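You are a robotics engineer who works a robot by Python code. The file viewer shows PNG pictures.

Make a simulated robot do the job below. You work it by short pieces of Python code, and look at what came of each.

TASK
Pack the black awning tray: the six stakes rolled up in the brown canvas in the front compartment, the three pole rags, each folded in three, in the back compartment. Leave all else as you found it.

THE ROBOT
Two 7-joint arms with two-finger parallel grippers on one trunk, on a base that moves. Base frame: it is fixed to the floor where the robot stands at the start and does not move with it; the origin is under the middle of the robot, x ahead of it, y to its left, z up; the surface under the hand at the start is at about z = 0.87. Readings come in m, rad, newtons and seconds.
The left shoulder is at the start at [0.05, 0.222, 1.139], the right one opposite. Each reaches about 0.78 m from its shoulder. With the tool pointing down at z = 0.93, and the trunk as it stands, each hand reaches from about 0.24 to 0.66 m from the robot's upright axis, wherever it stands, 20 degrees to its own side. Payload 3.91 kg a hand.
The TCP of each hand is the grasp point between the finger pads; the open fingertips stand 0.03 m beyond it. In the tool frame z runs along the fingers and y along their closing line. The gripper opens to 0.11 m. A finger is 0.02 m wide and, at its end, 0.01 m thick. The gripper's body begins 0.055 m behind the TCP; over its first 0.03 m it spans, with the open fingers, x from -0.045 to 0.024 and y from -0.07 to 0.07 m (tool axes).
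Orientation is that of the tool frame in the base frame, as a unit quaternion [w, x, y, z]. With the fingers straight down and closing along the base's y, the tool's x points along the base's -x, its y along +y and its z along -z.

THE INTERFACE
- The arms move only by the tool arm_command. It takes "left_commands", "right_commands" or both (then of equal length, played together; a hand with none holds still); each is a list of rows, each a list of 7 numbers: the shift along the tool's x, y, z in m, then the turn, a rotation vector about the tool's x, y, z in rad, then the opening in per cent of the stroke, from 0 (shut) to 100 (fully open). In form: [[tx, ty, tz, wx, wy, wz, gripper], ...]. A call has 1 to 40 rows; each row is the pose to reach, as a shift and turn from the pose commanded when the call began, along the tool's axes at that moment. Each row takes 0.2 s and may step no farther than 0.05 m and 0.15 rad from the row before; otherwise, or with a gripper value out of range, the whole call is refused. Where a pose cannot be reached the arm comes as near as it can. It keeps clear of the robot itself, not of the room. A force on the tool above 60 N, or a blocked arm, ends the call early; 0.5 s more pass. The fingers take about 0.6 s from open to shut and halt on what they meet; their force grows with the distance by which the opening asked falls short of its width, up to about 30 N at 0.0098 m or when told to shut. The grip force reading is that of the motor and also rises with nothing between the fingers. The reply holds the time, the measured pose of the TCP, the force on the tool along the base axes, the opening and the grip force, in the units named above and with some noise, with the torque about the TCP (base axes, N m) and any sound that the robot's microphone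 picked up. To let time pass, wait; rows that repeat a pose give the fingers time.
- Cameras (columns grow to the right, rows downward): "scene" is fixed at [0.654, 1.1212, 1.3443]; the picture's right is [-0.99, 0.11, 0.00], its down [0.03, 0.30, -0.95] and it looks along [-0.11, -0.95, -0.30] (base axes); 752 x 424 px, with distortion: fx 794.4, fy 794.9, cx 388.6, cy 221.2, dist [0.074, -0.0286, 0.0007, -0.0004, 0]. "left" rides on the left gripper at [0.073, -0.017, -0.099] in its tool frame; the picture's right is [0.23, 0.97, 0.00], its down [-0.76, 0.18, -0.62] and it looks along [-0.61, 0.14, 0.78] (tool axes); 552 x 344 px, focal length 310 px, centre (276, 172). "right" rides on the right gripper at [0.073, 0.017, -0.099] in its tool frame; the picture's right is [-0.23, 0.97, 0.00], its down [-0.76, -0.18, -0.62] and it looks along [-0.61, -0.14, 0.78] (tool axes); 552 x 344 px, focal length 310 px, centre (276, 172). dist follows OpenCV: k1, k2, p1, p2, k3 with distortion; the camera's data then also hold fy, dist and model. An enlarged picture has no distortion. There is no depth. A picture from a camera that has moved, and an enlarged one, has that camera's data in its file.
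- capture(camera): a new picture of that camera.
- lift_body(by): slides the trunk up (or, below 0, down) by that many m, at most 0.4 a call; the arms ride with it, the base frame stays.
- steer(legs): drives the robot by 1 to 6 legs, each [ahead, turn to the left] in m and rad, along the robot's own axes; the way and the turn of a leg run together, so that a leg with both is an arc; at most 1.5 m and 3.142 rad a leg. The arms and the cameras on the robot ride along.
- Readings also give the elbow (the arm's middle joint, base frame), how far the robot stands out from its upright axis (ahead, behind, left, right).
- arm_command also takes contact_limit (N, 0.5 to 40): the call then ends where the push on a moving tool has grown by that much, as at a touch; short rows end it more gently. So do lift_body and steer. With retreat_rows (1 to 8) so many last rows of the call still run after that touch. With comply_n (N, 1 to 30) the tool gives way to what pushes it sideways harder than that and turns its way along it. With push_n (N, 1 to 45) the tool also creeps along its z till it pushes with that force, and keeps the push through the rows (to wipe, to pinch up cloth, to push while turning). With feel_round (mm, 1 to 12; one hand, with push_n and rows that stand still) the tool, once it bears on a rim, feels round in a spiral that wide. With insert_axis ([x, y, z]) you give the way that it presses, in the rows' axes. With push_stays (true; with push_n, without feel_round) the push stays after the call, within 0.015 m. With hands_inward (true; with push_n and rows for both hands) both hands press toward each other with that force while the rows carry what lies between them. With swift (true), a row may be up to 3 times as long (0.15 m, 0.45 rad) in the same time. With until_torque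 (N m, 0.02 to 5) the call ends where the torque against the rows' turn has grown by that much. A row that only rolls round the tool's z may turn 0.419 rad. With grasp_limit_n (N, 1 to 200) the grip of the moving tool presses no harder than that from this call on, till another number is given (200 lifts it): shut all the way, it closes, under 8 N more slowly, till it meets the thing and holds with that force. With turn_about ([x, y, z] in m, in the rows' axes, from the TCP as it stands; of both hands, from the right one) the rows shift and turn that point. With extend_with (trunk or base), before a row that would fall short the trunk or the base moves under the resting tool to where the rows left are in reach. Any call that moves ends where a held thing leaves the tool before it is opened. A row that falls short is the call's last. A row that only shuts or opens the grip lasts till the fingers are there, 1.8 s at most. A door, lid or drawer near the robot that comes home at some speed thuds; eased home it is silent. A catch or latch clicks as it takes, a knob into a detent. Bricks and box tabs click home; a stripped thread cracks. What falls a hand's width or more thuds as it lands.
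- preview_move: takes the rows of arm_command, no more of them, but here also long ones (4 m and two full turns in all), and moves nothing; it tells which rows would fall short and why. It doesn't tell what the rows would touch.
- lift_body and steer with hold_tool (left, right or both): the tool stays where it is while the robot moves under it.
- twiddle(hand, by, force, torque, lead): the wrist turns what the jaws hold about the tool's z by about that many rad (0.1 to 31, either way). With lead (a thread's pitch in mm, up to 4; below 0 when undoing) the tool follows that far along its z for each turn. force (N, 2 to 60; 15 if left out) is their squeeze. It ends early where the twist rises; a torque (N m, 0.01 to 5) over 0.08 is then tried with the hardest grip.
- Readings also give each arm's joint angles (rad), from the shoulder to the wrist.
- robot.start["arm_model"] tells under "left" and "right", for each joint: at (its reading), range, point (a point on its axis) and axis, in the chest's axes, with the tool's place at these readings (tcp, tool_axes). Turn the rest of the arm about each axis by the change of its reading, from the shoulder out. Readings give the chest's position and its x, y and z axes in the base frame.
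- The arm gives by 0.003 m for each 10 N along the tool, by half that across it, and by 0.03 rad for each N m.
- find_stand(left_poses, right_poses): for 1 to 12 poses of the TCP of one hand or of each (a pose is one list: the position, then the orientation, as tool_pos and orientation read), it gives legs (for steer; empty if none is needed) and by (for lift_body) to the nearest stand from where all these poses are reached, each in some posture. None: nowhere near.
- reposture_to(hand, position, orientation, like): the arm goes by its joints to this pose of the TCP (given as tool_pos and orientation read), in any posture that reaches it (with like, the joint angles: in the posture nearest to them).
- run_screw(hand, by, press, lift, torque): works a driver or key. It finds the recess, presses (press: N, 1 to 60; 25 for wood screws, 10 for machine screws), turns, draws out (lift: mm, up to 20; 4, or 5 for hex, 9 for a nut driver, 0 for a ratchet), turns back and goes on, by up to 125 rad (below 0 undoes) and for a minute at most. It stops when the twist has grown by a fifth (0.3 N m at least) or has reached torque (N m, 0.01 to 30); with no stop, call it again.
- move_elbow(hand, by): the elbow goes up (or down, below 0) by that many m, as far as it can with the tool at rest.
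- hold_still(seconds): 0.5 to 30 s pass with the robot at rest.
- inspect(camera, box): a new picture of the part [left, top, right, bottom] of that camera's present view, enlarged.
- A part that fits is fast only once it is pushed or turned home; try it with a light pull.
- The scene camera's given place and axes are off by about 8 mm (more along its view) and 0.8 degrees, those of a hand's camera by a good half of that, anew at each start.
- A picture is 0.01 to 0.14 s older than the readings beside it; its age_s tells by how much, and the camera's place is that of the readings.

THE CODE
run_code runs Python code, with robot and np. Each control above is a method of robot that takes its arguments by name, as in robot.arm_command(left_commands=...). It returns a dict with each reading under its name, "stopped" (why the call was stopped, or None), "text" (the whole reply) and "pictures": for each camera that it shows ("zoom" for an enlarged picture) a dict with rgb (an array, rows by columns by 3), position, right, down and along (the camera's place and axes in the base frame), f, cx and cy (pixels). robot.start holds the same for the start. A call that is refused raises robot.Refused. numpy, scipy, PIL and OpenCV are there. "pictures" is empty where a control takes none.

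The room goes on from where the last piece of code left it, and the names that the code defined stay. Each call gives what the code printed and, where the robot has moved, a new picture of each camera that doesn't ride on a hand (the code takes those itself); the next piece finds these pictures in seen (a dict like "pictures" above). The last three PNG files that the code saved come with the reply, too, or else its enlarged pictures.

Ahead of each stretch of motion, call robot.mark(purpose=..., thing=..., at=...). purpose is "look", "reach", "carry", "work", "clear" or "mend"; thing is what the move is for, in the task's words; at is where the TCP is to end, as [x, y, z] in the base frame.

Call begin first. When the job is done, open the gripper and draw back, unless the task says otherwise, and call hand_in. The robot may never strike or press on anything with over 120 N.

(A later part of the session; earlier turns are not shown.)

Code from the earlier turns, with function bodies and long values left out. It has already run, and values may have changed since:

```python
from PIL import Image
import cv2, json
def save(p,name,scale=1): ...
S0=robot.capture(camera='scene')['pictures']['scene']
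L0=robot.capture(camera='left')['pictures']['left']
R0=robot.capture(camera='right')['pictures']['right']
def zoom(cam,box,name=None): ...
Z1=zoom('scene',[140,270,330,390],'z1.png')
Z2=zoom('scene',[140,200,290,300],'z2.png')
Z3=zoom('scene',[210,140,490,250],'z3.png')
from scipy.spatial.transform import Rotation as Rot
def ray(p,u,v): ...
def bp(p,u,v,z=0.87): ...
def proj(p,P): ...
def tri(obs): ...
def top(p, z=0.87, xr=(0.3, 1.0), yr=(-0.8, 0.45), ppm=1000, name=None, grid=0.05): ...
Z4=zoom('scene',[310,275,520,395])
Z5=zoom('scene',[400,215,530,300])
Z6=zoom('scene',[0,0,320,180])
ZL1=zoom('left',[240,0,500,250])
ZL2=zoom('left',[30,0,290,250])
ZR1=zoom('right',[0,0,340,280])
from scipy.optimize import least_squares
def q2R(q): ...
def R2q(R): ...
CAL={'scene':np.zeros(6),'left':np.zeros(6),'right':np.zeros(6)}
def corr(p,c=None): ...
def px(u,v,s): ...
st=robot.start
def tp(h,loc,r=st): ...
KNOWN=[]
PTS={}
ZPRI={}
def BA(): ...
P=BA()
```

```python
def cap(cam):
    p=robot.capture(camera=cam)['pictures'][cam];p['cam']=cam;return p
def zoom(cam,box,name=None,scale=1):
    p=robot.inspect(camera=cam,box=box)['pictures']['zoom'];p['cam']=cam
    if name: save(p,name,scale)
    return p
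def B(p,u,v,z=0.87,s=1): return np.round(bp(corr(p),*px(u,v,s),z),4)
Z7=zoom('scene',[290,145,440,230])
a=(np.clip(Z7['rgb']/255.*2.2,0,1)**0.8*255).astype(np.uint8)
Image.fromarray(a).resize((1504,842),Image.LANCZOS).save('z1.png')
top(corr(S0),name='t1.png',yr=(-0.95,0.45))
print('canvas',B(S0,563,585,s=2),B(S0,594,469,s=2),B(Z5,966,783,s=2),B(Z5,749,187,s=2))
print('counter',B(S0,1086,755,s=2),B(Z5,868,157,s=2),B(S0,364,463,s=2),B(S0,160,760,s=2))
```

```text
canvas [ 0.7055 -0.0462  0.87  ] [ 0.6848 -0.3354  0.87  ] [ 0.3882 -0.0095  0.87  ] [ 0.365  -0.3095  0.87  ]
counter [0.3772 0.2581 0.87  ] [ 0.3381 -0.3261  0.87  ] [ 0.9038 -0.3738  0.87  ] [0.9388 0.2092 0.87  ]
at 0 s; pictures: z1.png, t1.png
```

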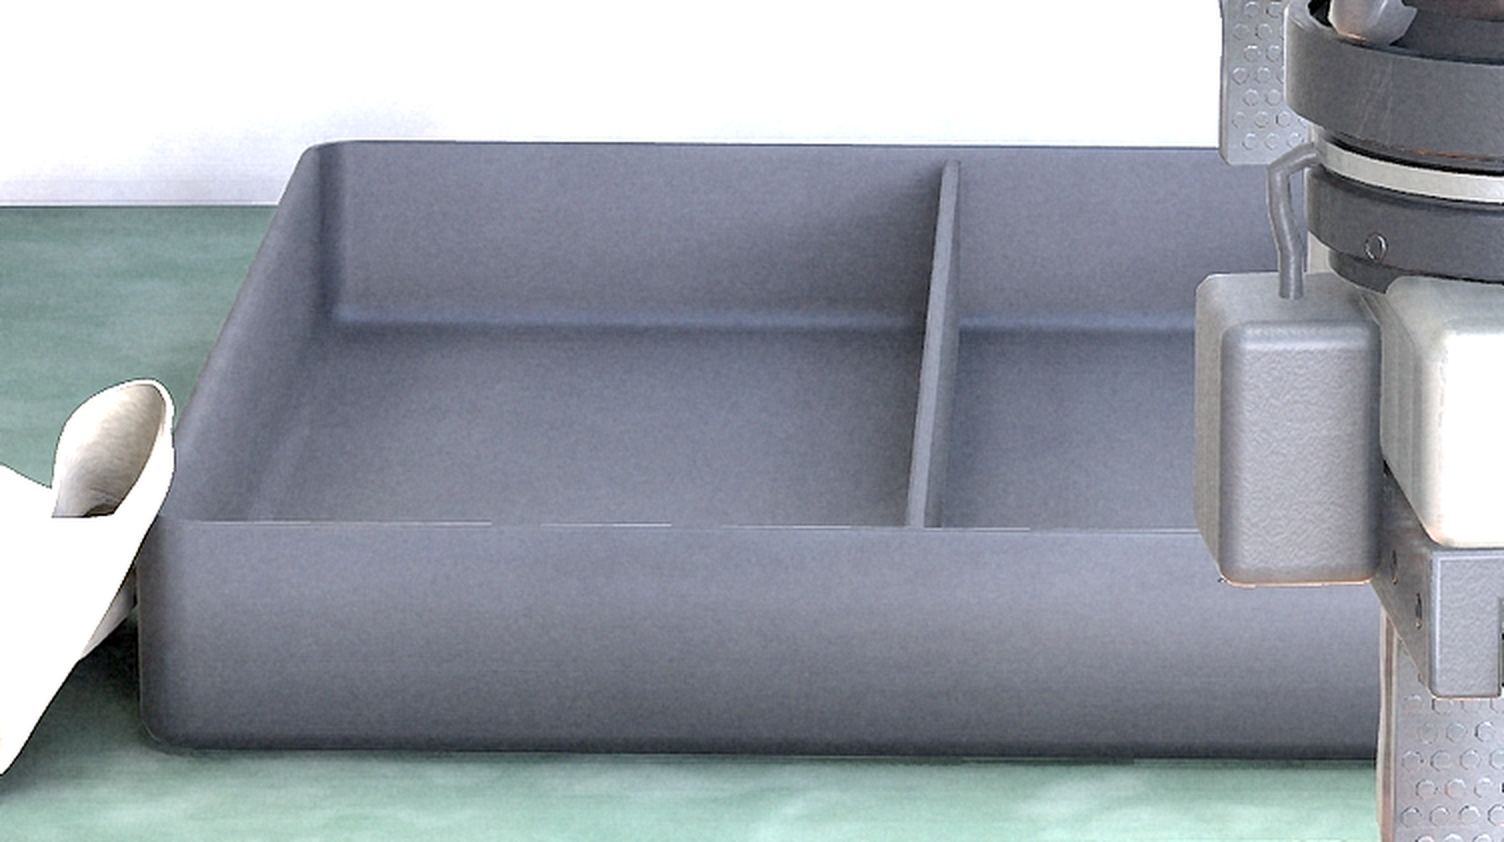

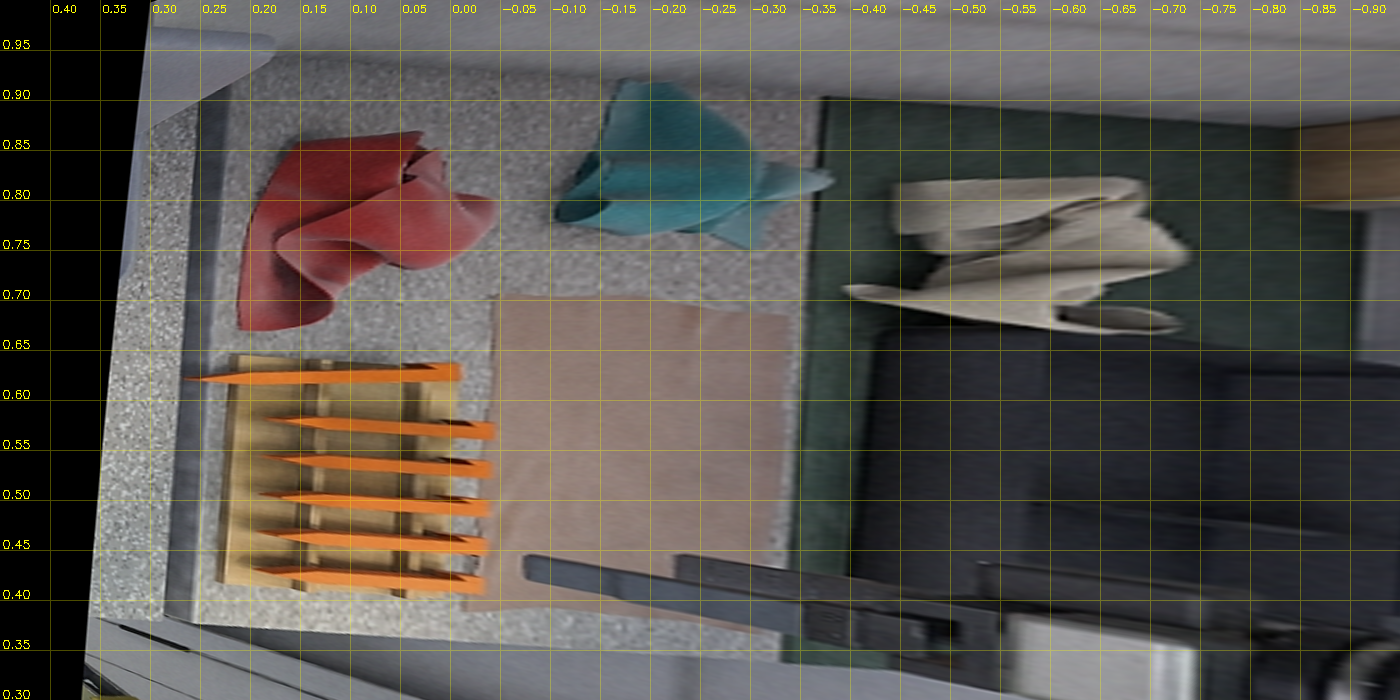

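```python
b=B(Z7,700,753,0.872,2);print('bottom',b)
for h in (0.915,0.92,0.925,0.93):
    print(h,'near rim',B(Z7,700,523,h,2),'backcorner',B(Z7,138,520,h,2),'far corner',B(Z7,305,142,h,2),'far rim',B(Z7,950,146,h,2),'R cam rim',B(ZR1,340,478,h,2.5),B(ZR1,120,70,h,2.5),B(ZR1,20,17,h,2.5))
print('far floor',B(Z7,700,322,0.875,2))
print('div',B(Z7,951,163,0.917,2),B(Z7,916,527,0.917,2),B(ZR1,340,490,0.917,2.5),B(ZR1,0,522,0.917,2.5), B(ZR1,0,447,0.875,2.5))
print('R bottom',B(ZR1,400,385,0.872,2.5),B(ZR1,225,0,0.872,2.5))
# shelf
for yy in (-0.5,-0.6,-0.7,-0.85):
    d=ray(corr(Z6),*px(1045,18,1.5));o=corr(Z6)['position'];print('shelf',o+d*(yy-o[1])/d[1])
```

```text
bottom [ 0.56   -0.4033  0.872 ]
0.915 near rim [ 0.5584 -0.4224  0.915 ] backcorner [ 0.6721 -0.4344  0.915 ] far corner [ 0.6324 -0.7795  0.915 ] far rim [ 0.4751 -0.762   0.915 ] R cam rim [ 0.5143 -0.4108  0.915 ] [ 0.4048 -0.3975  0.915 ] [ 0.3911 -0.411   0.915 ]
0.92 near rim [ 0.5596 -0.4044  0.92  ] backcorner [ 0.6719 -0.4163  0.92  ] far corner [ 0.6327 -0.7573  0.92  ] far rim [ 0.4772 -0.74    0.92  ] R cam rim [ 0.5115 -0.4069  0.92  ] [ 0.4045 -0.3938  0.92  ] [ 0.391 -0.407  0.92 ]
0.925 near rim [ 0.5607 -0.3864  0.925 ] backcorner [ 0.6717 -0.3982  0.925 ] far corner [ 0.633  -0.7352  0.925 ] far rim [ 0.4793 -0.7181  0.925 ] R cam rim [ 0.5088 -0.4029  0.925 ] [ 0.4041 -0.3901  0.925 ] [ 0.391 -0.403  0.925]
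0.93 near rim [ 0.5618 -0.3684  0.93  ] backcorner [ 0.6715 -0.3801  0.93  ] far corner [ 0.6332 -0.713   0.93  ] far rim [ 0.4814 -0.6961  0.93  ] R cam rim [ 0.506  -0.3989  0.93  ] [ 0.4038 -0.3864  0.93  ] [ 0.391 -0.399  0.93 ]
far floor [ 0.5376 -0.7495  0.875 ]
div [ 0.4774 -0.7347  0.917 ] [ 0.5156 -0.4084  0.917 ] [ 0.5171 -0.4116  0.917 ] [ 0.5049 -0.5168  0.917 ] [ 0.4994 -0.5461  0.875 ]
R bottom [ 0.5092 -0.4061  0.872 ] [ 0.3995 -0.3925  0.872 ]
shelf [ 0.66805327 -0.5         1.28421221]
shelf [ 0.66886228 -0.6         1.28058112]
shelf [ 0.66967129 -0.7         1.27695003]
shelf [ 0.67088481 -0.85        1.2715034 ]
at 0 s; pictures: none, as the robot has not moved
```

```python
import time
AM=robot.start['arm_model']
def fk(h,q):
    m=AM[h];T=np.eye(4);pts=[];axs=[]
    for i in range(7):
        a=np.array(m['axis'][i]);a/=np.linalg.norm(a);p=np.array(m['point'][i])
        pts.append(T[:3,:3]@p+T[:3,3]);axs.append(T[:3,:3]@a)
        th=q[i]-m['at'][i];K=np.array([[0,-a[2],a[1]],[a[2],0,-a[0]],[-a[1],a[0],0]])
        R=np.eye(3)+np.sin(th)*K+(1-np.cos(th))*K@K;M=np.eye(4);M[:3,:3]=R;M[:3,3]=p-R@p;T=T@M
    return T[:3,:3]@np.array(m['tcp'])+T[:3,3],T[:3,:3]@np.array(m['tool_axes']).T,np.array(pts),np.array(axs)
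def Rz(d): return Rot.from_euler('z',d,degrees=True).as_matrix()
def Ry(d): return Rot.from_euler('y',d,degrees=True).as_matrix()
def Rx(d): return Rot.from_euler('x',d,degrees=True).as_matrix()
RD=np.diag([-1.,1,-1])
def ik(h,p,R,q0,base=(0,0,0),cz=1.139,it=120):
    Rb=Rz(base[2]);p=Rb.T@(np.array(p)-np.array([base[0],base[1],cz]));R=Rb.T@R
    lo,hi=np.array(AM[h]['range']).T;lo=lo+0.03;hi=hi-0.03;q=np.clip(np.array(q0,float),lo,hi)
    for k in range(it):
        t,Rt,pts,axs=fk(h,q);e=np.r_[p-t,0.2*Rot.from_matrix(R@Rt.T).as_rotvec()]
        if np.linalg.norm(e)<2e-4: break
        J=np.r_[np.cross(axs,t-pts).T,0.2*axs.T];act=np.ones(7)
        for _ in range(3):
            Ja=J*act;dq=Ja.T@np.linalg.solve(Ja@Ja.T+4e-4*np.eye(6),e)
            bad=((q<=lo)&(dq<0))|((q>=hi)&(dq>0))
            if not bad.any(): break
            act[bad]=0
        dq*=min(1,0.2/max(1e-9,np.abs(dq).max()));q=np.clip(q+dq,lo,hi)
    return q,np.linalg.norm(e),Rb@pts[3]+np.array([base[0],base[1],cz])
c=corr(Z4)
X=P['tip3'];d=ray(c,*px(864,576,2));o=c['position'];print('tip bottom',o+d*(X[1]-o[1])/d[1])
print('width',np.linalg.norm(B(Z4,813,428,0.8957,2)-B(Z4,878,428,0.8957,2)),B(Z4,813,428,0.8957,2),B(Z4,878,428,0.8957,2))
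print('rails',B(Z4,950,425,0.883,2),B(Z4,950,444,0.883,2),B(Z4,880,220,0.883,2),B(Z4,880,238,0.883,2))
# rolling strokes: reach for several stands
for base in [(0,0,0),(-0.01,-0.17,-4),(-0.015,-0.25,-4),(-0.02,-0.3,-4),(-0.02,-0.3,8)]:
  for cz in (1.139,1.235):
    out=[]
    for h,y,yaw in (('left',-0.115,-90),('right',-0.235,90)):
        q=np.array(AM[h]['at'])
        if h=='right': q[6]=2.37
        q,e,_=ik(h,[0.42,y,0.9],Rz(-4.8)@Rz(yaw)@RD,q,base,cz);q0=q.copy()
        rng=[]
        for sg in (-1,1):
            q=q0.copy();best=0
            for th in range(5,75,5):
                q,e,_=ik(h,[0.42+0.085*(y+0.175),y,0.9],Rz(-4.8)@Ry(sg*th)@Rz(yaw)@RD,q,base,cz,60)
                if e>1e-3:break
                best=sg*th
            rng.append(best)
        out.append((h,rng,np.round(q0,1).tolist()))
    print(base,cz,out)
```

```text
tip bottom [0.51075468 0.22109672 0.88447832]
width 0.011950732195141872 [0.5147 0.1832 0.8957] [0.5028 0.1843 0.8957]
rails [0.4847 0.1577 0.883 ] [0.486  0.1659 0.883 ] [0.483  0.0596 0.883 ] [0.4844 0.0688 0.883 ]
(0, 0, 0) 1.139 [('left', [-70, 25], [1.5, -0.1, -1.6, 1.2, 1.5, -1.5, -0.3]), ('right', [-45, 60], [1.6, 1.0, -1.8, 1.9, -1.6, 1.4, 2.6])]
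(0, 0, 0) 1.235 [('left', [-70, 15], [1.3, -0.2, -1.7, 1.1, 1.4, -1.4, -0.3]), ('right', [-35, 55], [1.4, 0.9, -1.9, 1.8, -1.8, 1.2, 2.6])]
(-0.01, -0.17, -4) 1.139 [('left', [-70, 55], [1.5, 0.5, -1.6, 1.8, 1.5, -1.5, -0.3]), ('right', [-40, 50], [1.6, 0.3, -1.8, 1.6, -1.6, 1.4, 2.9])]
(-0.01, -0.17, -4) 1.235 [('left', [-70, 50], [1.3, 0.5, -1.7, 1.7, 1.3, -1.3, -0.4]), ('right', [-30, 45], [1.4, 0.3, -1.9, 1.5, -1.7, 1.2, 2.9])]
(-0.015, -0.25, -4) 1.139 [('left', [-70, 55], [1.5, 0.8, -1.6, 1.9, 1.5, -1.5, -0.5]), ('right', [-35, 45], [1.6, 0.1, -1.8, 1.4, -1.5, 1.4, 2.9])]
(-0.015, -0.25, -4) 1.235 [('left', [-70, 55], [1.3, 0.7, -1.7, 1.8, 1.3, -1.3, -0.5]), ('right', [-30, 35], [1.4, 0.0, -1.8, 1.3, -1.7, 1.3, 2.9])]
(-0.02, -0.3, -4) 1.139 [('left', [-70, 55], [1.4, 0.9, -1.6, 1.9, 1.5, -1.5, -0.6]), ('right', [-10, 30], [1.6, -0.1, -1.8, 1.2, -1.5, 1.4, 2.9])]
(-0.02, -0.3, -4) 1.235 [('left', [-70, 55], [1.3, 0.8, -1.7, 1.8, 1.3, -1.3, -0.6]), ('right', [-30, 25], [1.4, -0.1, -1.8, 1.1, -1.6, 1.3, 2.9])]
(-0.02, -0.3, 8) 1.139 [('left', [-70, 45], [1.5, 0.6, -1.6, 1.7, 1.5, -1.5, -0.7]), ('right', [-5, 50], [1.9, 0.0, -2.2, 1.5, -1.1, 1.0, 3.0])]
(-0.02, -0.3, 8) 1.235 [('left', [-70, 40], [1.3, 0.5, -1.7, 1.5, 1.4, -1.3, -0.7]), ('right', [-25, 40], [1.1, 0.2, -1.4, 1.4, -2.0, 1.5, 3.0])]
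at 0 s; pictures: none, as the robot has not moved
```

```python
ST={'r':robot.start}
CMD={h:[np.array(robot.start[h+'_tool_pos']),q2R(robot.start[h+'_orientation']),100.] for h in ('left','right')}
def meas(h): r=ST['r'];return np.array(r[h+'_tool_pos']),q2R(r[h+'_orientation'])
def sync(h): CMD[h][0],CMD[h][1]=meas(h)
def W(p=None,R=None,g=None,v=None,b=None): return dict(p=None if p is None else np.array(p,float),R=R,g=g,v=v,b=b)
def slerp(A,Bm,t): return A@Rot.from_rotvec(t*Rot.from_matrix(A.T@Bm).as_rotvec()).as_matrix()
def lerp(a,b,t): return (a[0]+(b[0]-a[0])*t,slerp(a[1],b[1],t),a[2]+(b[2]-a[2])*t)
def plan(paths,v=0.04,w=0.135,b=0.4,ease=True):
    hs=list(paths);n=len(paths[hs[0]]);K={}
    for h in hs:
        assert len(paths[h])==n
        k=[tuple(CMD[h])]
        for x in paths[h]: k.append((k[-1][0] if x['p'] is None else x['p'],k[-1][1] if x['R'] is None else x['R'],k[-1][2] if x['g'] is None else x['g']))
        K[h]=k
    vs=[min([paths[h][i]['v'] or v for h in hs]) for i in range(n)]
    bs=[0]+[min([b if paths[h][i]['b'] is None else paths[h][i]['b'] for h in hs]) for i in range(n-1)]+[0]
    def at(h,u):
        k=K[h];j=int(round(u))
        if 0<j<n and abs(u-j)<bs[j]:
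            t=(u-j+bs[j])/(2*bs[j]);a=lerp(k[j],k[j-1],bs[j]);c=lerp(k[j],k[j+1],bs[j])
            return lerp(lerp(a,k[j],t),lerp(k[j],c,t),t)
        i=min(int(u),n-1);return lerp(k[i],k[i+1],u-i)
    us=np.linspace(0,n,n*30+1);D={h:[at(h,u) for u in us] for h in hs};cost=[0]
    for i in range(1,len(us)):
        vv=vs[min(int((us[i]+us[i-1])/2),n-1)]
        cost.append(cost[-1]+1e-6+max(max(np.linalg.norm(D[h][i][0]-D[h][i-1][0])/vv,np.linalg.norm(Rot.from_matrix(D[h][i][1].T@D[h][i-1][1]).as_rotvec())/w,abs(D[h][i][2]-D[h][i-1][2])/30) for h in hs))
    tot=cost[-1];N=max(1,int(np.ceil(tot+(1.0 if ease and tot>1.5 else 0))))
    wt=np.ones(N)
    if ease and tot>1.5: wt[0]=wt[-1]=0.5
    ss=np.cumsum(wt)/wt.sum()*tot
    uu=np.interp(ss,cost,us);uu[-1]=n
    return {h:[at(h,u) for u in uu] for h in hs}
def rows(h,poses):
    p0,R0,_=CMD[h]
    return [[*map(float,R0.T@(p-p0)),*map(float,Rot.from_matrix(R0.T@R).as_rotvec()),float(np.clip(g,0,100))] for p,R,g in poses]
def show(r=None):
    r=r or ST['r']
    for h in ('left','right'):
        p,R=np.array(r[h+'_tool_pos']),q2R(r[h+'_orientation'])
        print(h[0],np.round(p,4),'z',np.round(R[:,2],2),'err %.4f %.3f'%(np.linalg.norm(p-CMD[h][0]),np.linalg.norm(Rot.from_matrix(R.T@CMD[h][1]).as_rotvec())),'F',r[h+'_wrist_force'],'w',r[h+'_gripper_width'],'gf',r[h+'_finger_force'],'q',np.round(r[h+'_joint angles'],1).tolist())
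STD=('time_s','left_','right_','trunk travel','robot x','stands out','chest ')
def extra(r): return ' | '.join(l for l in r['text'].split('\n') if l.strip() and not l.startswith(STD))
def play(T,hold=0,quiet=False,**kw):
    T={h:list(T[h])+[T[h][-1]]*hold for h in T};n=len(next(iter(T.values())));i=0
    while i<n:
        j=min(n,i+40)
        r=robot.arm_command(**{h+'_commands':rows(h,T[h][i:j]) for h in T},**kw);ST['r']=r
        for h in T: CMD[h]=list(T[h][j-1])
        e=extra(r)
        if e: print('>>',e)
        if r['stopped']:
            print('STOP',r['stopped'])
            for h in T: sync(h)
            break
        for h in T:
            if np.linalg.norm(meas(h)[0]-CMD[h][0])>0.006: print('off',h,np.round(meas(h)[0]-CMD[h][0],4))
        i=j
    if not quiet: show(r)
    return r
def go(left=None,right=None,v=0.04,w=0.135,b=0.4,hold=0,quiet=False,**kw):
    return play(plan({h:x for h,x in (('left',left),('right',right)) if x is not None},v,w,b),hold,quiet,**kw)
def prev(left=None,right=None):
    a={}
    for h,x in (('left',left),('right',right)):
        if x is not None:
            k=[];c=tuple(CMD[h])
            for y in x: c=(c[0] if y['p'] is None else y['p'],c[1] if y['R'] is None else y['R'],c[2] if y['g'] is None else y['g']);k.append(c)
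            a[h+'_commands']=rows(h,k)
    print(robot.preview_move(**a)['text'])
def G(wd): return wd/0.11*100
def grip(left=None,right=None,n=1,**kw):
    return play({h:[(CMD[h][0],CMD[h][1],g)]*n for h,g in (('left',left),('right',right)) if g is not None},**kw)
def mark(purpose,thing,at): robot.mark(purpose=purpose,thing=thing,at=[float(x) for x in at])
def tcp(tip,R): return np.array(tip,float)-0.03*R[:,2]
def RL(yaw,lean=0,tilt=0): return Rz(yaw)@Ry(tilt)@Rx(-lean)@Rz(-90)@RD   # closing along x, camera to +y, lean>0: wrist to +y, tilt>0: wrist forward
def RR(yaw,lean=0,tilt=0): return Rz(yaw)@Ry(tilt)@Rx(lean)@Rz(90)@RD     # camera to -y, lean>0: wrist to -y
Rs=RL(-3.63,12);print(Rs)
prev(left=[W([0.4677,0.125,0.96],Rs),W(tcp([0.4677,0.118,0.887],Rs)),W([0.47,0.1,0.96]),W(tcp([0.49,-0.181,0.877],Rs),RL(-4.8,12))])
print(ik('right',[0.40,-0.43,1.05],RR(-4.8),[1.8,0.8,-1.6,1.7,1.7,-1.7,-0.7]))
for pose in ([0.85,0.1,0.93,0,0,1,0],[0.75,0.1,0.93,0,0,1,0],[0.68,0.2,0.93,0,0,1,0],[0.6,-0.47,0.93,0,0,1,0]):
    print(robot.find_stand(left_poses=[pose])['text'])
```

```text
[[ 6.19295338e-02  9.97993715e-01 -1.31635288e-02]
 [ 9.76185157e-01 -6.33130765e-02 -2.07494561e-01]
 [-2.07911691e-01 -4.61656692e-17 -9.78147601e-01]]
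every row is in reach
(array([ 1.86560154,  1.34439451, -1.58736965,  1.68611876,  1.66979681,
       -1.83172073, -1.1327974 ]), np.float64(7.142015890624003e-06), array([ 0.13263861, -0.50771947,  1.16376596]))
legs: None
by: None
legs: [[0.0, 1.25], [0.2372, 0.0], [0.0, -2.82]]
by: 0.0
legs: [[0.0, -1.571], [-0.075, 0.0], [0.0, 0.524]]
by: 0.0
legs: [[0.0, -1.571], [0.3, 0.0], [0.0, 0.524]]
by: 0.0
at 0 s; pictures: scene
```

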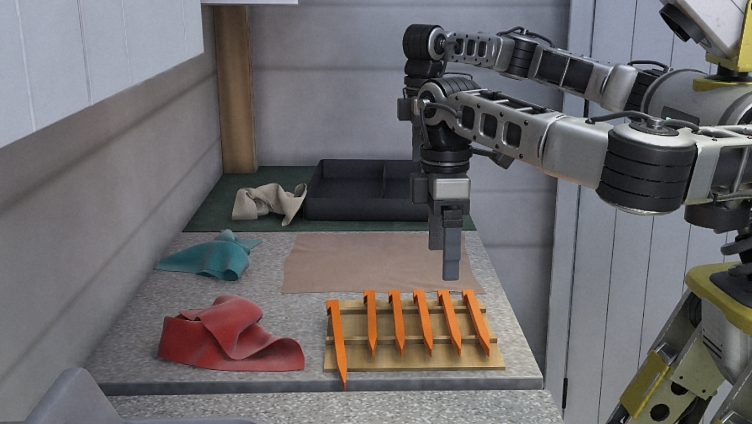

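```python
def repost(h,p,R,like=None):
    a=dict(hand=h,position=[float(x) for x in p],orientation=[float(x) for x in R2q(R)])
    if like is not None: a['like']=[float(x) for x in like]
    r=robot.reposture_to(**a);ST['r']=r;CMD[h][0]=np.array(p,float);CMD[h][1]=R
    print(extra(r),r['stopped']);show(r);return r
pr=[0.44,-0.39,1.02];Rr=RR(-4.8,5)
q,e,_=ik('right',pr,Rr,[1.8,0.9,-1.6,1.7,1.7,-1.7,-0.7]);print(np.round(q,2),e)
mark('reach','brown canvas',pr)
repost('right',pr,Rr,q)
tip=np.array([0.4677,0.118,0.887])
mark('reach','stakes',tcp(tip,Rs))
go(left=[W(tcp(tip+[0,0,0.035],Rs),Rs,G(0.098))])
L1=cap('left');R1=cap('right');S1=cap('scene')
save(L1,'l.png',2);save(R1,'r.png',2)
```

```text
[ 1.77  1.22 -1.59  1.6   1.72 -1.69 -1.09] 8.746878631097919e-06
 None
l [0.4816 0.1231 1.0026] z [ 0. -0. -1.] err 0.0001 0.000 F [0.1, -0.4, -1.4] w 0.11 gf 0.1 q [1.6, 0.5, -1.5, 1.6, 1.6, -1.7, 1.0]
r [ 0.4396 -0.3901  1.0203] z [ 0.01  0.09 -1.  ] err 0.0005 0.003 F [0.9, 0.4, 0.5] w 0.11 gf 0.0 q [1.7, 1.2, -1.5, 1.6, 1.7, -1.7, -1.1]
>> left joints allow a turn about the tool's z of: [2.269, -3.665]
l [0.4681 0.1242 0.9513] z [-0.01 -0.21 -0.98] err 0.0001 0.007 F [-0.3, 0.5, -0.7] w 0.098 gf 0.1 q [1.4, 0.7, -1.4, 1.7, 1.6, -1.5, -0.7]
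r [ 0.4401 -0.3898  1.0202] z [ 0.01  0.09 -1.  ] err 0.0003 0.003 F [0.5, 0.2, 1.0] w 0.11 gf 0.0 q [1.7, 1.2, -1.5, 1.6, 1.7, -1.7, -1.1]
at 8 s; pictures: scene, l.png, r.png
```

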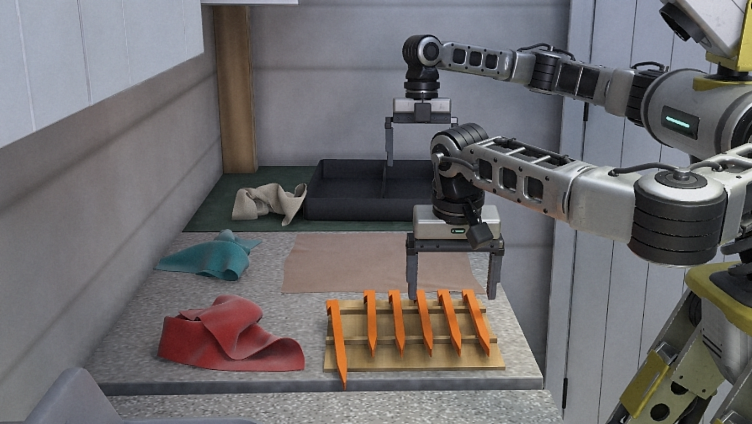

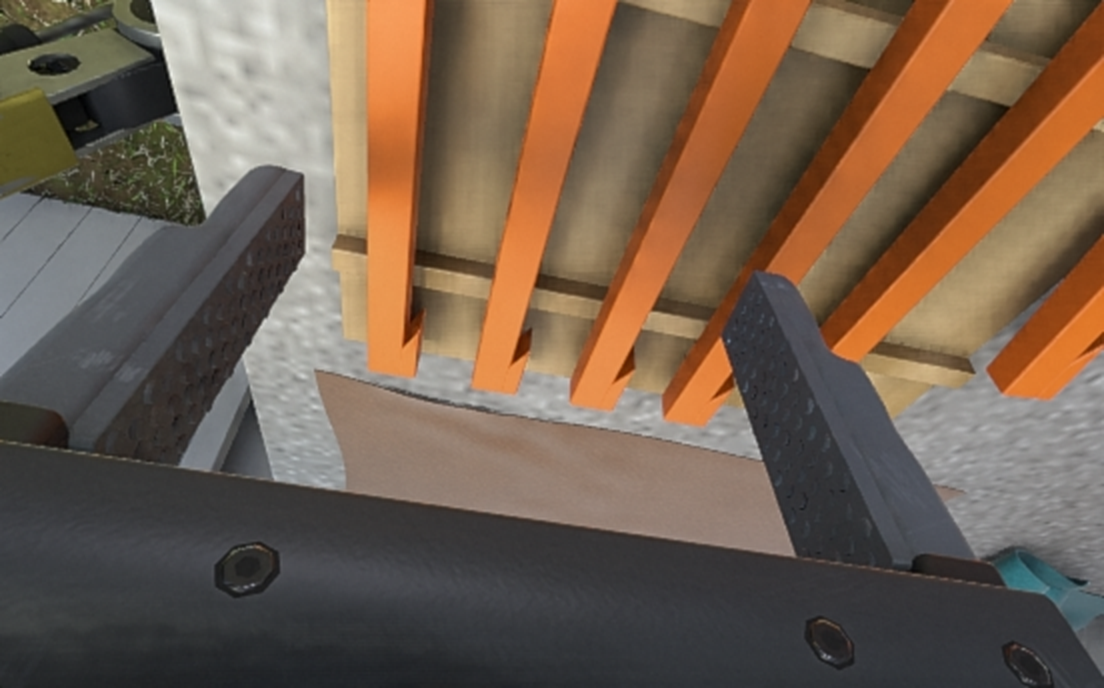

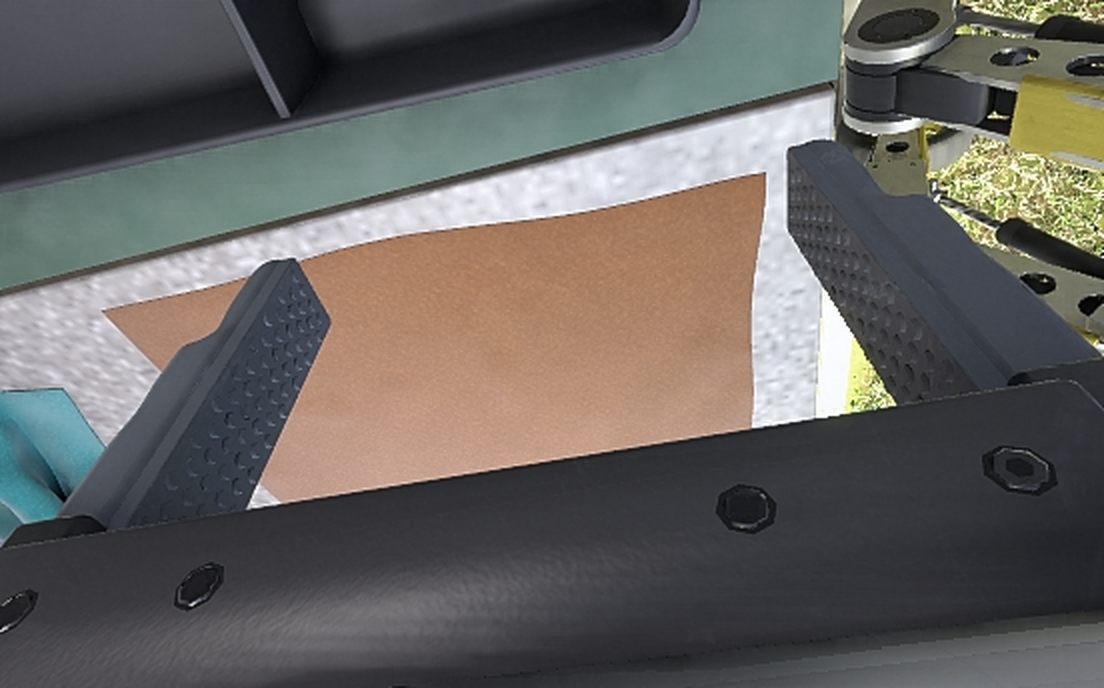

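```python
PTS['h3n'].append((L1,px(571,403,2)));PTS['h3f'].append((L1,px(614,410,2)))
PTS['h6n'].append((L1,px(1004,395,2)));PTS['h6f'].append((L1,px(1053,399,2)))
PTS['cnl']=[(Z5,px(966,783,2)),(L1,px(315,370,2))]
PTS['cfl']=[(Z1,(533,79)),(L1,px(966,491,2))]
PTS['cnr']=[(Z5,px(749,187,2)),(R1,px(766,173,2))]
PTS['cfr'].append((R1,px(103,310,2)))
PTS['teal']=[(Z2,(573,171)),(R1,px(63,388,2))]
P=BA()
for n in P: print(n,np.round(P[n],4))
im=top(corr(L1),z=0.8955,xr=(0.39,0.65),yr=(-0.02,0.2),ppm=4000,grid=0.02)
for sg in (-1,1):
    pts=[tip+Rz(-3.63)@np.array([sg*a,b_,0]) for a,b_ in ((0.049,-0.01),(0.049,0.01),(0.059,0.01),(0.059,-0.01))]
    cv2.polylines(im,[np.array([[(0.2-p[1])*4000,(0.65-p[0])*4000] for p in pts]).astype(np.int32)],True,(0,255,0),2)
Image.fromarray(im).save('t1.png')
```

```text
scene [ 0.0002 -0.0011  0.0049  0.0006 -0.0117 -0.0073]
left [ 0.0032 -0.0027  0.0102  0.0021  0.0048 -0.0022]
right [ 0.0028  0.0007  0.0079  0.0005 -0.001  -0.    ]
rms 0.4480198657635576 2.0476129010558557
tip1 [0.4373 0.2263 0.8961]
tip2 [0.4737 0.2238 0.896 ]
tip3 [0.5101 0.2215 0.8962]
tip4 [0.5466 0.2187 0.896 ]
tip5 [0.5827 0.2163 0.8959]
tip6 [0.6204 0.271  0.8825]
board [0.4187 0.238  0.8756]
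h3n [0.4918 0.0263 0.8956]
h3f [0.5078 0.025  0.8954]
h6n [0.6212 0.0764 0.906 ]
h6f [0.6374 0.0771 0.9059]
cfr [ 0.6852 -0.34    0.8684]
cnl [ 0.3877 -0.0093  0.8701]
cfl [ 0.7058 -0.0392  0.8728]
cnr [ 0.3642 -0.3122  0.8688]
teal [ 0.7474 -0.3028  0.8697]
at 8 s; pictures: t1.png
```

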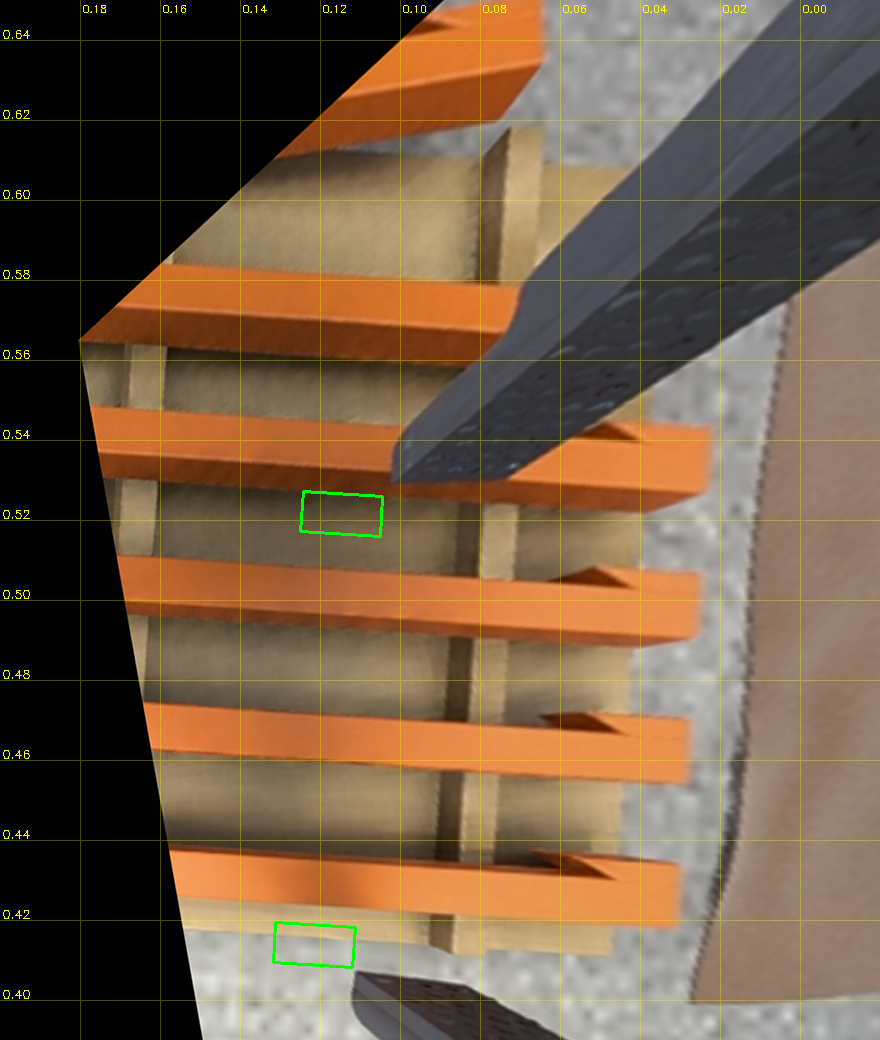

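```python
tip=np.array([0.4671,0.118,0.887])
go(left=[W(tcp(tip,Rs))],v=0.02,quiet=True)
p_,R_,_=CMD['left']
play({'left':[(p_,R_,G(x)) for x in (0.082,0.066,0.052,0.040,0.02)]})
L2=cap('left');save(L2,'l.png',2)
Z=zoom('scene',[340,250,520,380],'z1.png',1.5)
```

```text
>> left joints allow a turn about the tool's z of: [2.269, -3.665]
>> left joints allow a turn about the tool's z of: [2.269, -3.665]
l [0.4673 0.124  0.9163] z [-0.01 -0.21 -0.98] err 0.0003 0.006 F [-0.8, 2.8, -1.2] w 0.04 gf 30.1 q [1.4, 0.7, -1.5, 1.7, 1.6, -1.4, -0.7]
r [ 0.4401 -0.3898  1.0201] z [ 0.01  0.09 -1.  ] err 0.0002 0.003 F [-0.3, 0.3, 1.1] w 0.11 gf 0.1 q [1.7, 1.2, -1.5, 1.6, 1.7, -1.7, -1.1]
at 18 s; pictures: scene, l.png, z1.png
```

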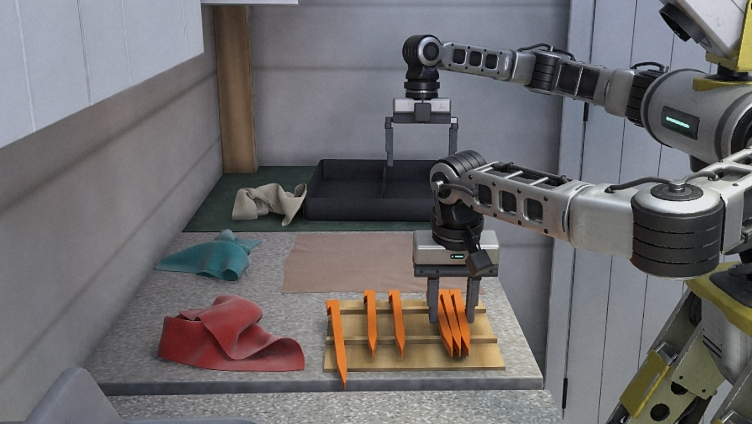

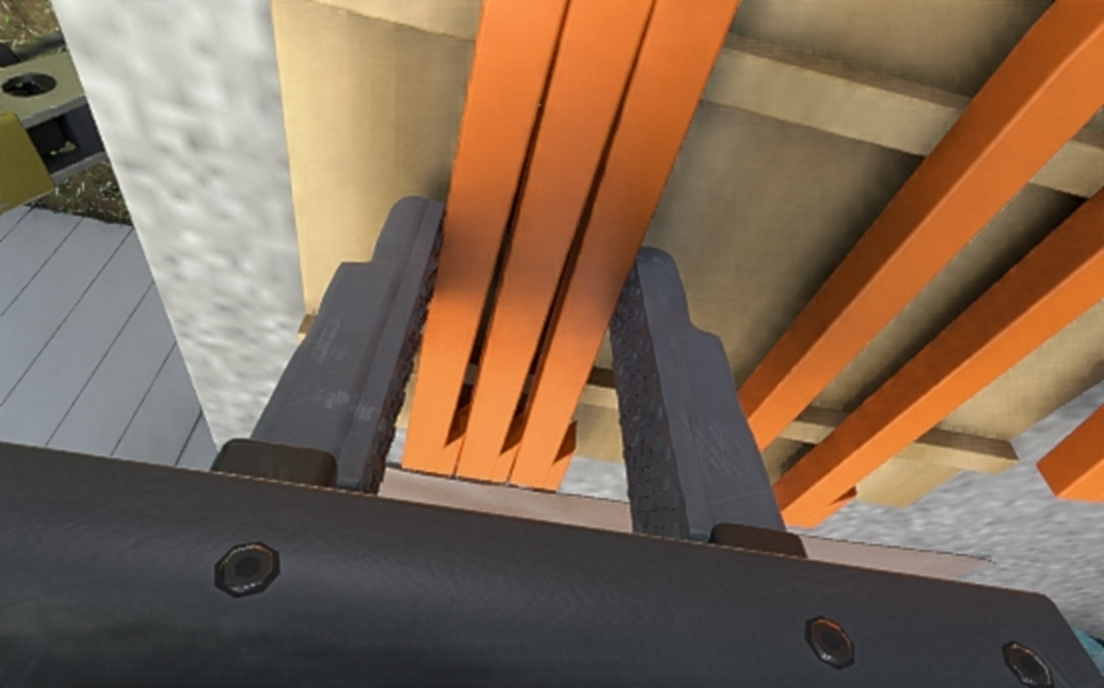

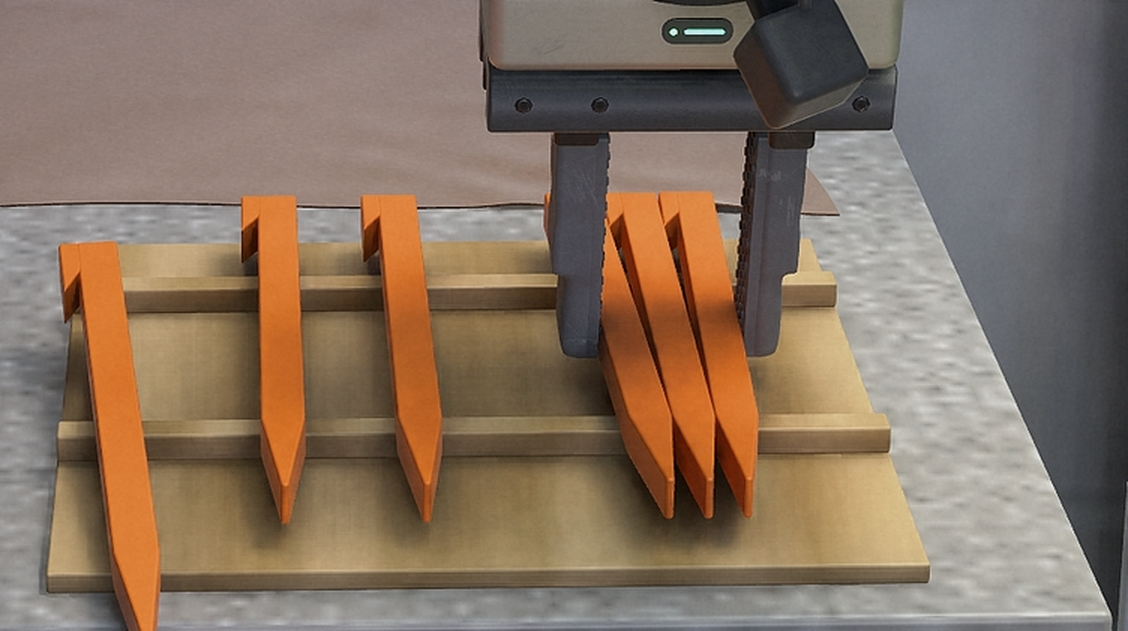

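```python
PSI=-4.8
Rp=RL(PSI,12);tp1=np.array([0.493,-0.184,0.8765])
mark('carry','stakes',tcp(tp1,Rp))
go(left=[W(tcp(tip+[0,-0.005,0.04],Rs),v=0.03),W(tcp(tp1+[0,0.005,0.045],Rp),Rp),W(tcp(tp1,Rp),v=0.02)],hold=1)
L3=cap('left');R3=cap('right');save(L3,'l.png',2);save(R3,'r.png',2)
Z=zoom('scene',[340,200,520,310],'z1.png',1.5)
```

```text
>> left joints allow a turn about the tool's z of: [2.269, -3.665]
l [ 0.4926 -0.1773  0.9053] z [-0.01 -0.21 -0.98] err 0.0012 0.005 F [-1.4, 0.7, 1.3] w 0.04 gf 30.1 q [1.5, -0.4, -1.6, 0.5, 1.6, -1.3, -0.7]
r [ 0.4401 -0.3901  1.02  ] z [ 0.01  0.09 -1.  ] err 0.0001 0.003 F [-0.6, 1.1, 1.5] w 0.11 gf 0.1 q [1.7, 1.2, -1.5, 1.6, 1.7, -1.7, -1.1]
at 25 s; pictures: scene, l.png, r.png, z1.png
```

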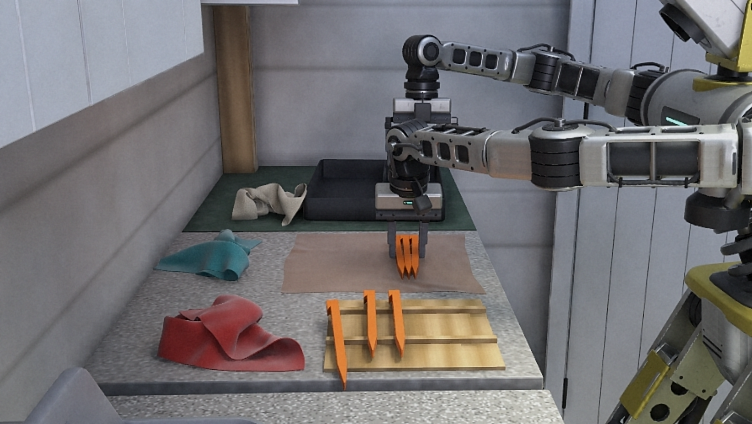

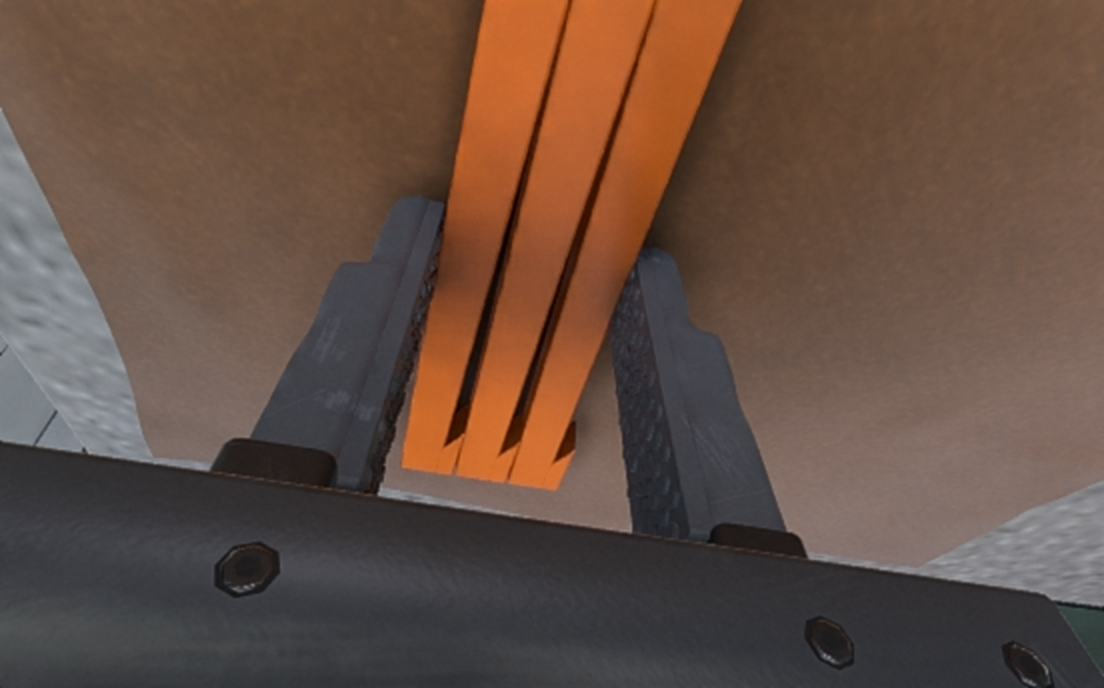

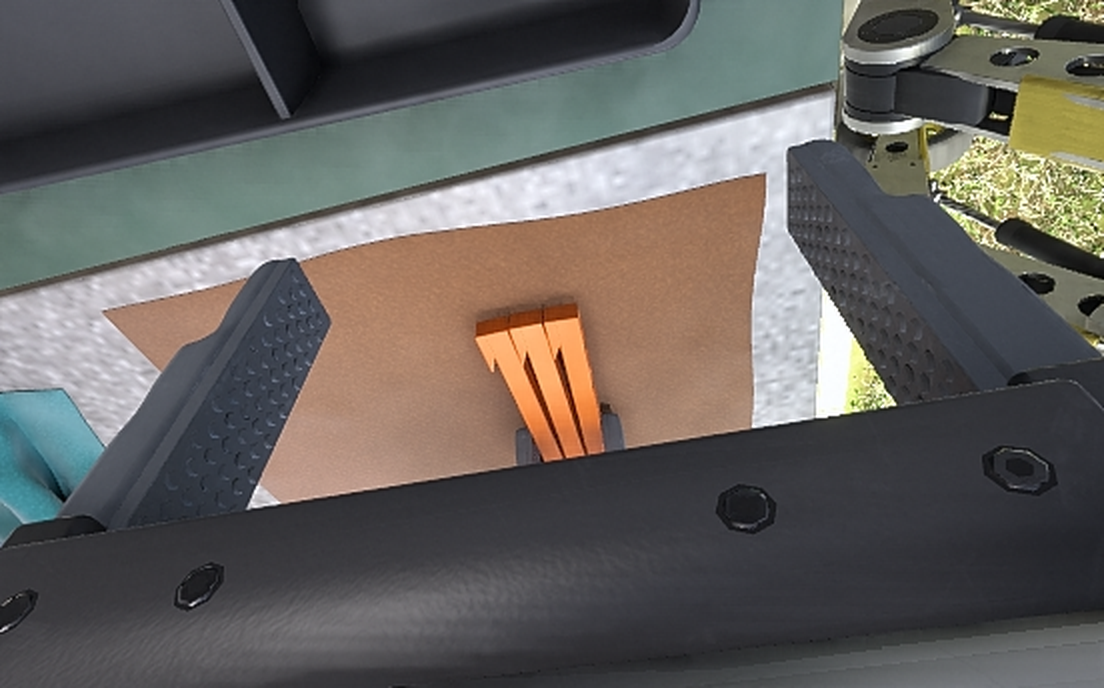

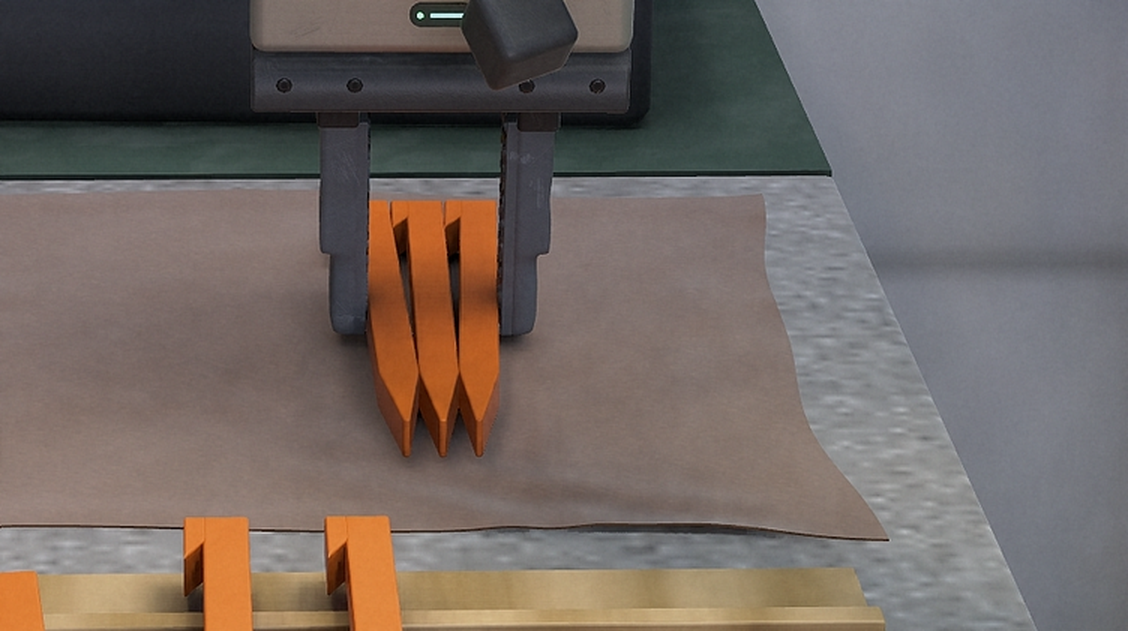

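```python
_extra=extra
def extra(r): return ' | '.join(l for l in r['text'].split('\n') if l.strip() and not l.startswith(STD) and 'joints allow a turn' not in l)
tip2=np.array([0.5579,0.1117,0.8875])
mark('clear','stakes',tcp(tp1+[0,0.005,0.045],Rp))
go(left=[W(tcp(tp1-[0,0,0.001],Rp))],quiet=True)
grip(left=G(0.05),quiet=True)
mark('reach','stakes',tcp(tip2,Rs))
go(left=[W(tcp(tp1+[0,0.008,0.05],Rp),v=0.03),W(tcp(tip2+[0,0,0.05],Rs),Rs,G(0.062)),W(tcp(tip2,Rs),v=0.02)],quiet=True)
R4=cap('right');save(R4,'r.png',2)
p_,R_,_=CMD['left']
play({'left':[(p_,R_,G(x)) for x in (0.046,0.034,0.024,0.008)]})
L4=cap('left');save(L4,'l.png',2)
Z=zoom('scene',[340,200,520,310],'z1.png',1.5)
```

```text
l [0.5588 0.118  0.9167] z [-0.01 -0.2  -0.98] err 0.0005 0.006 F [-1.5, -0.4, 1.7] w 0.0253 gf 30.2 q [1.5, 0.4, -1.5, 1.1, 1.7, -1.4, -0.9]
r [ 0.4401 -0.3901  1.02  ] z [ 0.01  0.09 -1.  ] err 0.0001 0.003 F [-1.6, 0.4, 0.4] w 0.11 gf 0.1 q [1.7, 1.2, -1.5, 1.6, 1.7, -1.7, -1.1]
at 39 s; pictures: scene, r.png, l.png, z1.png
```

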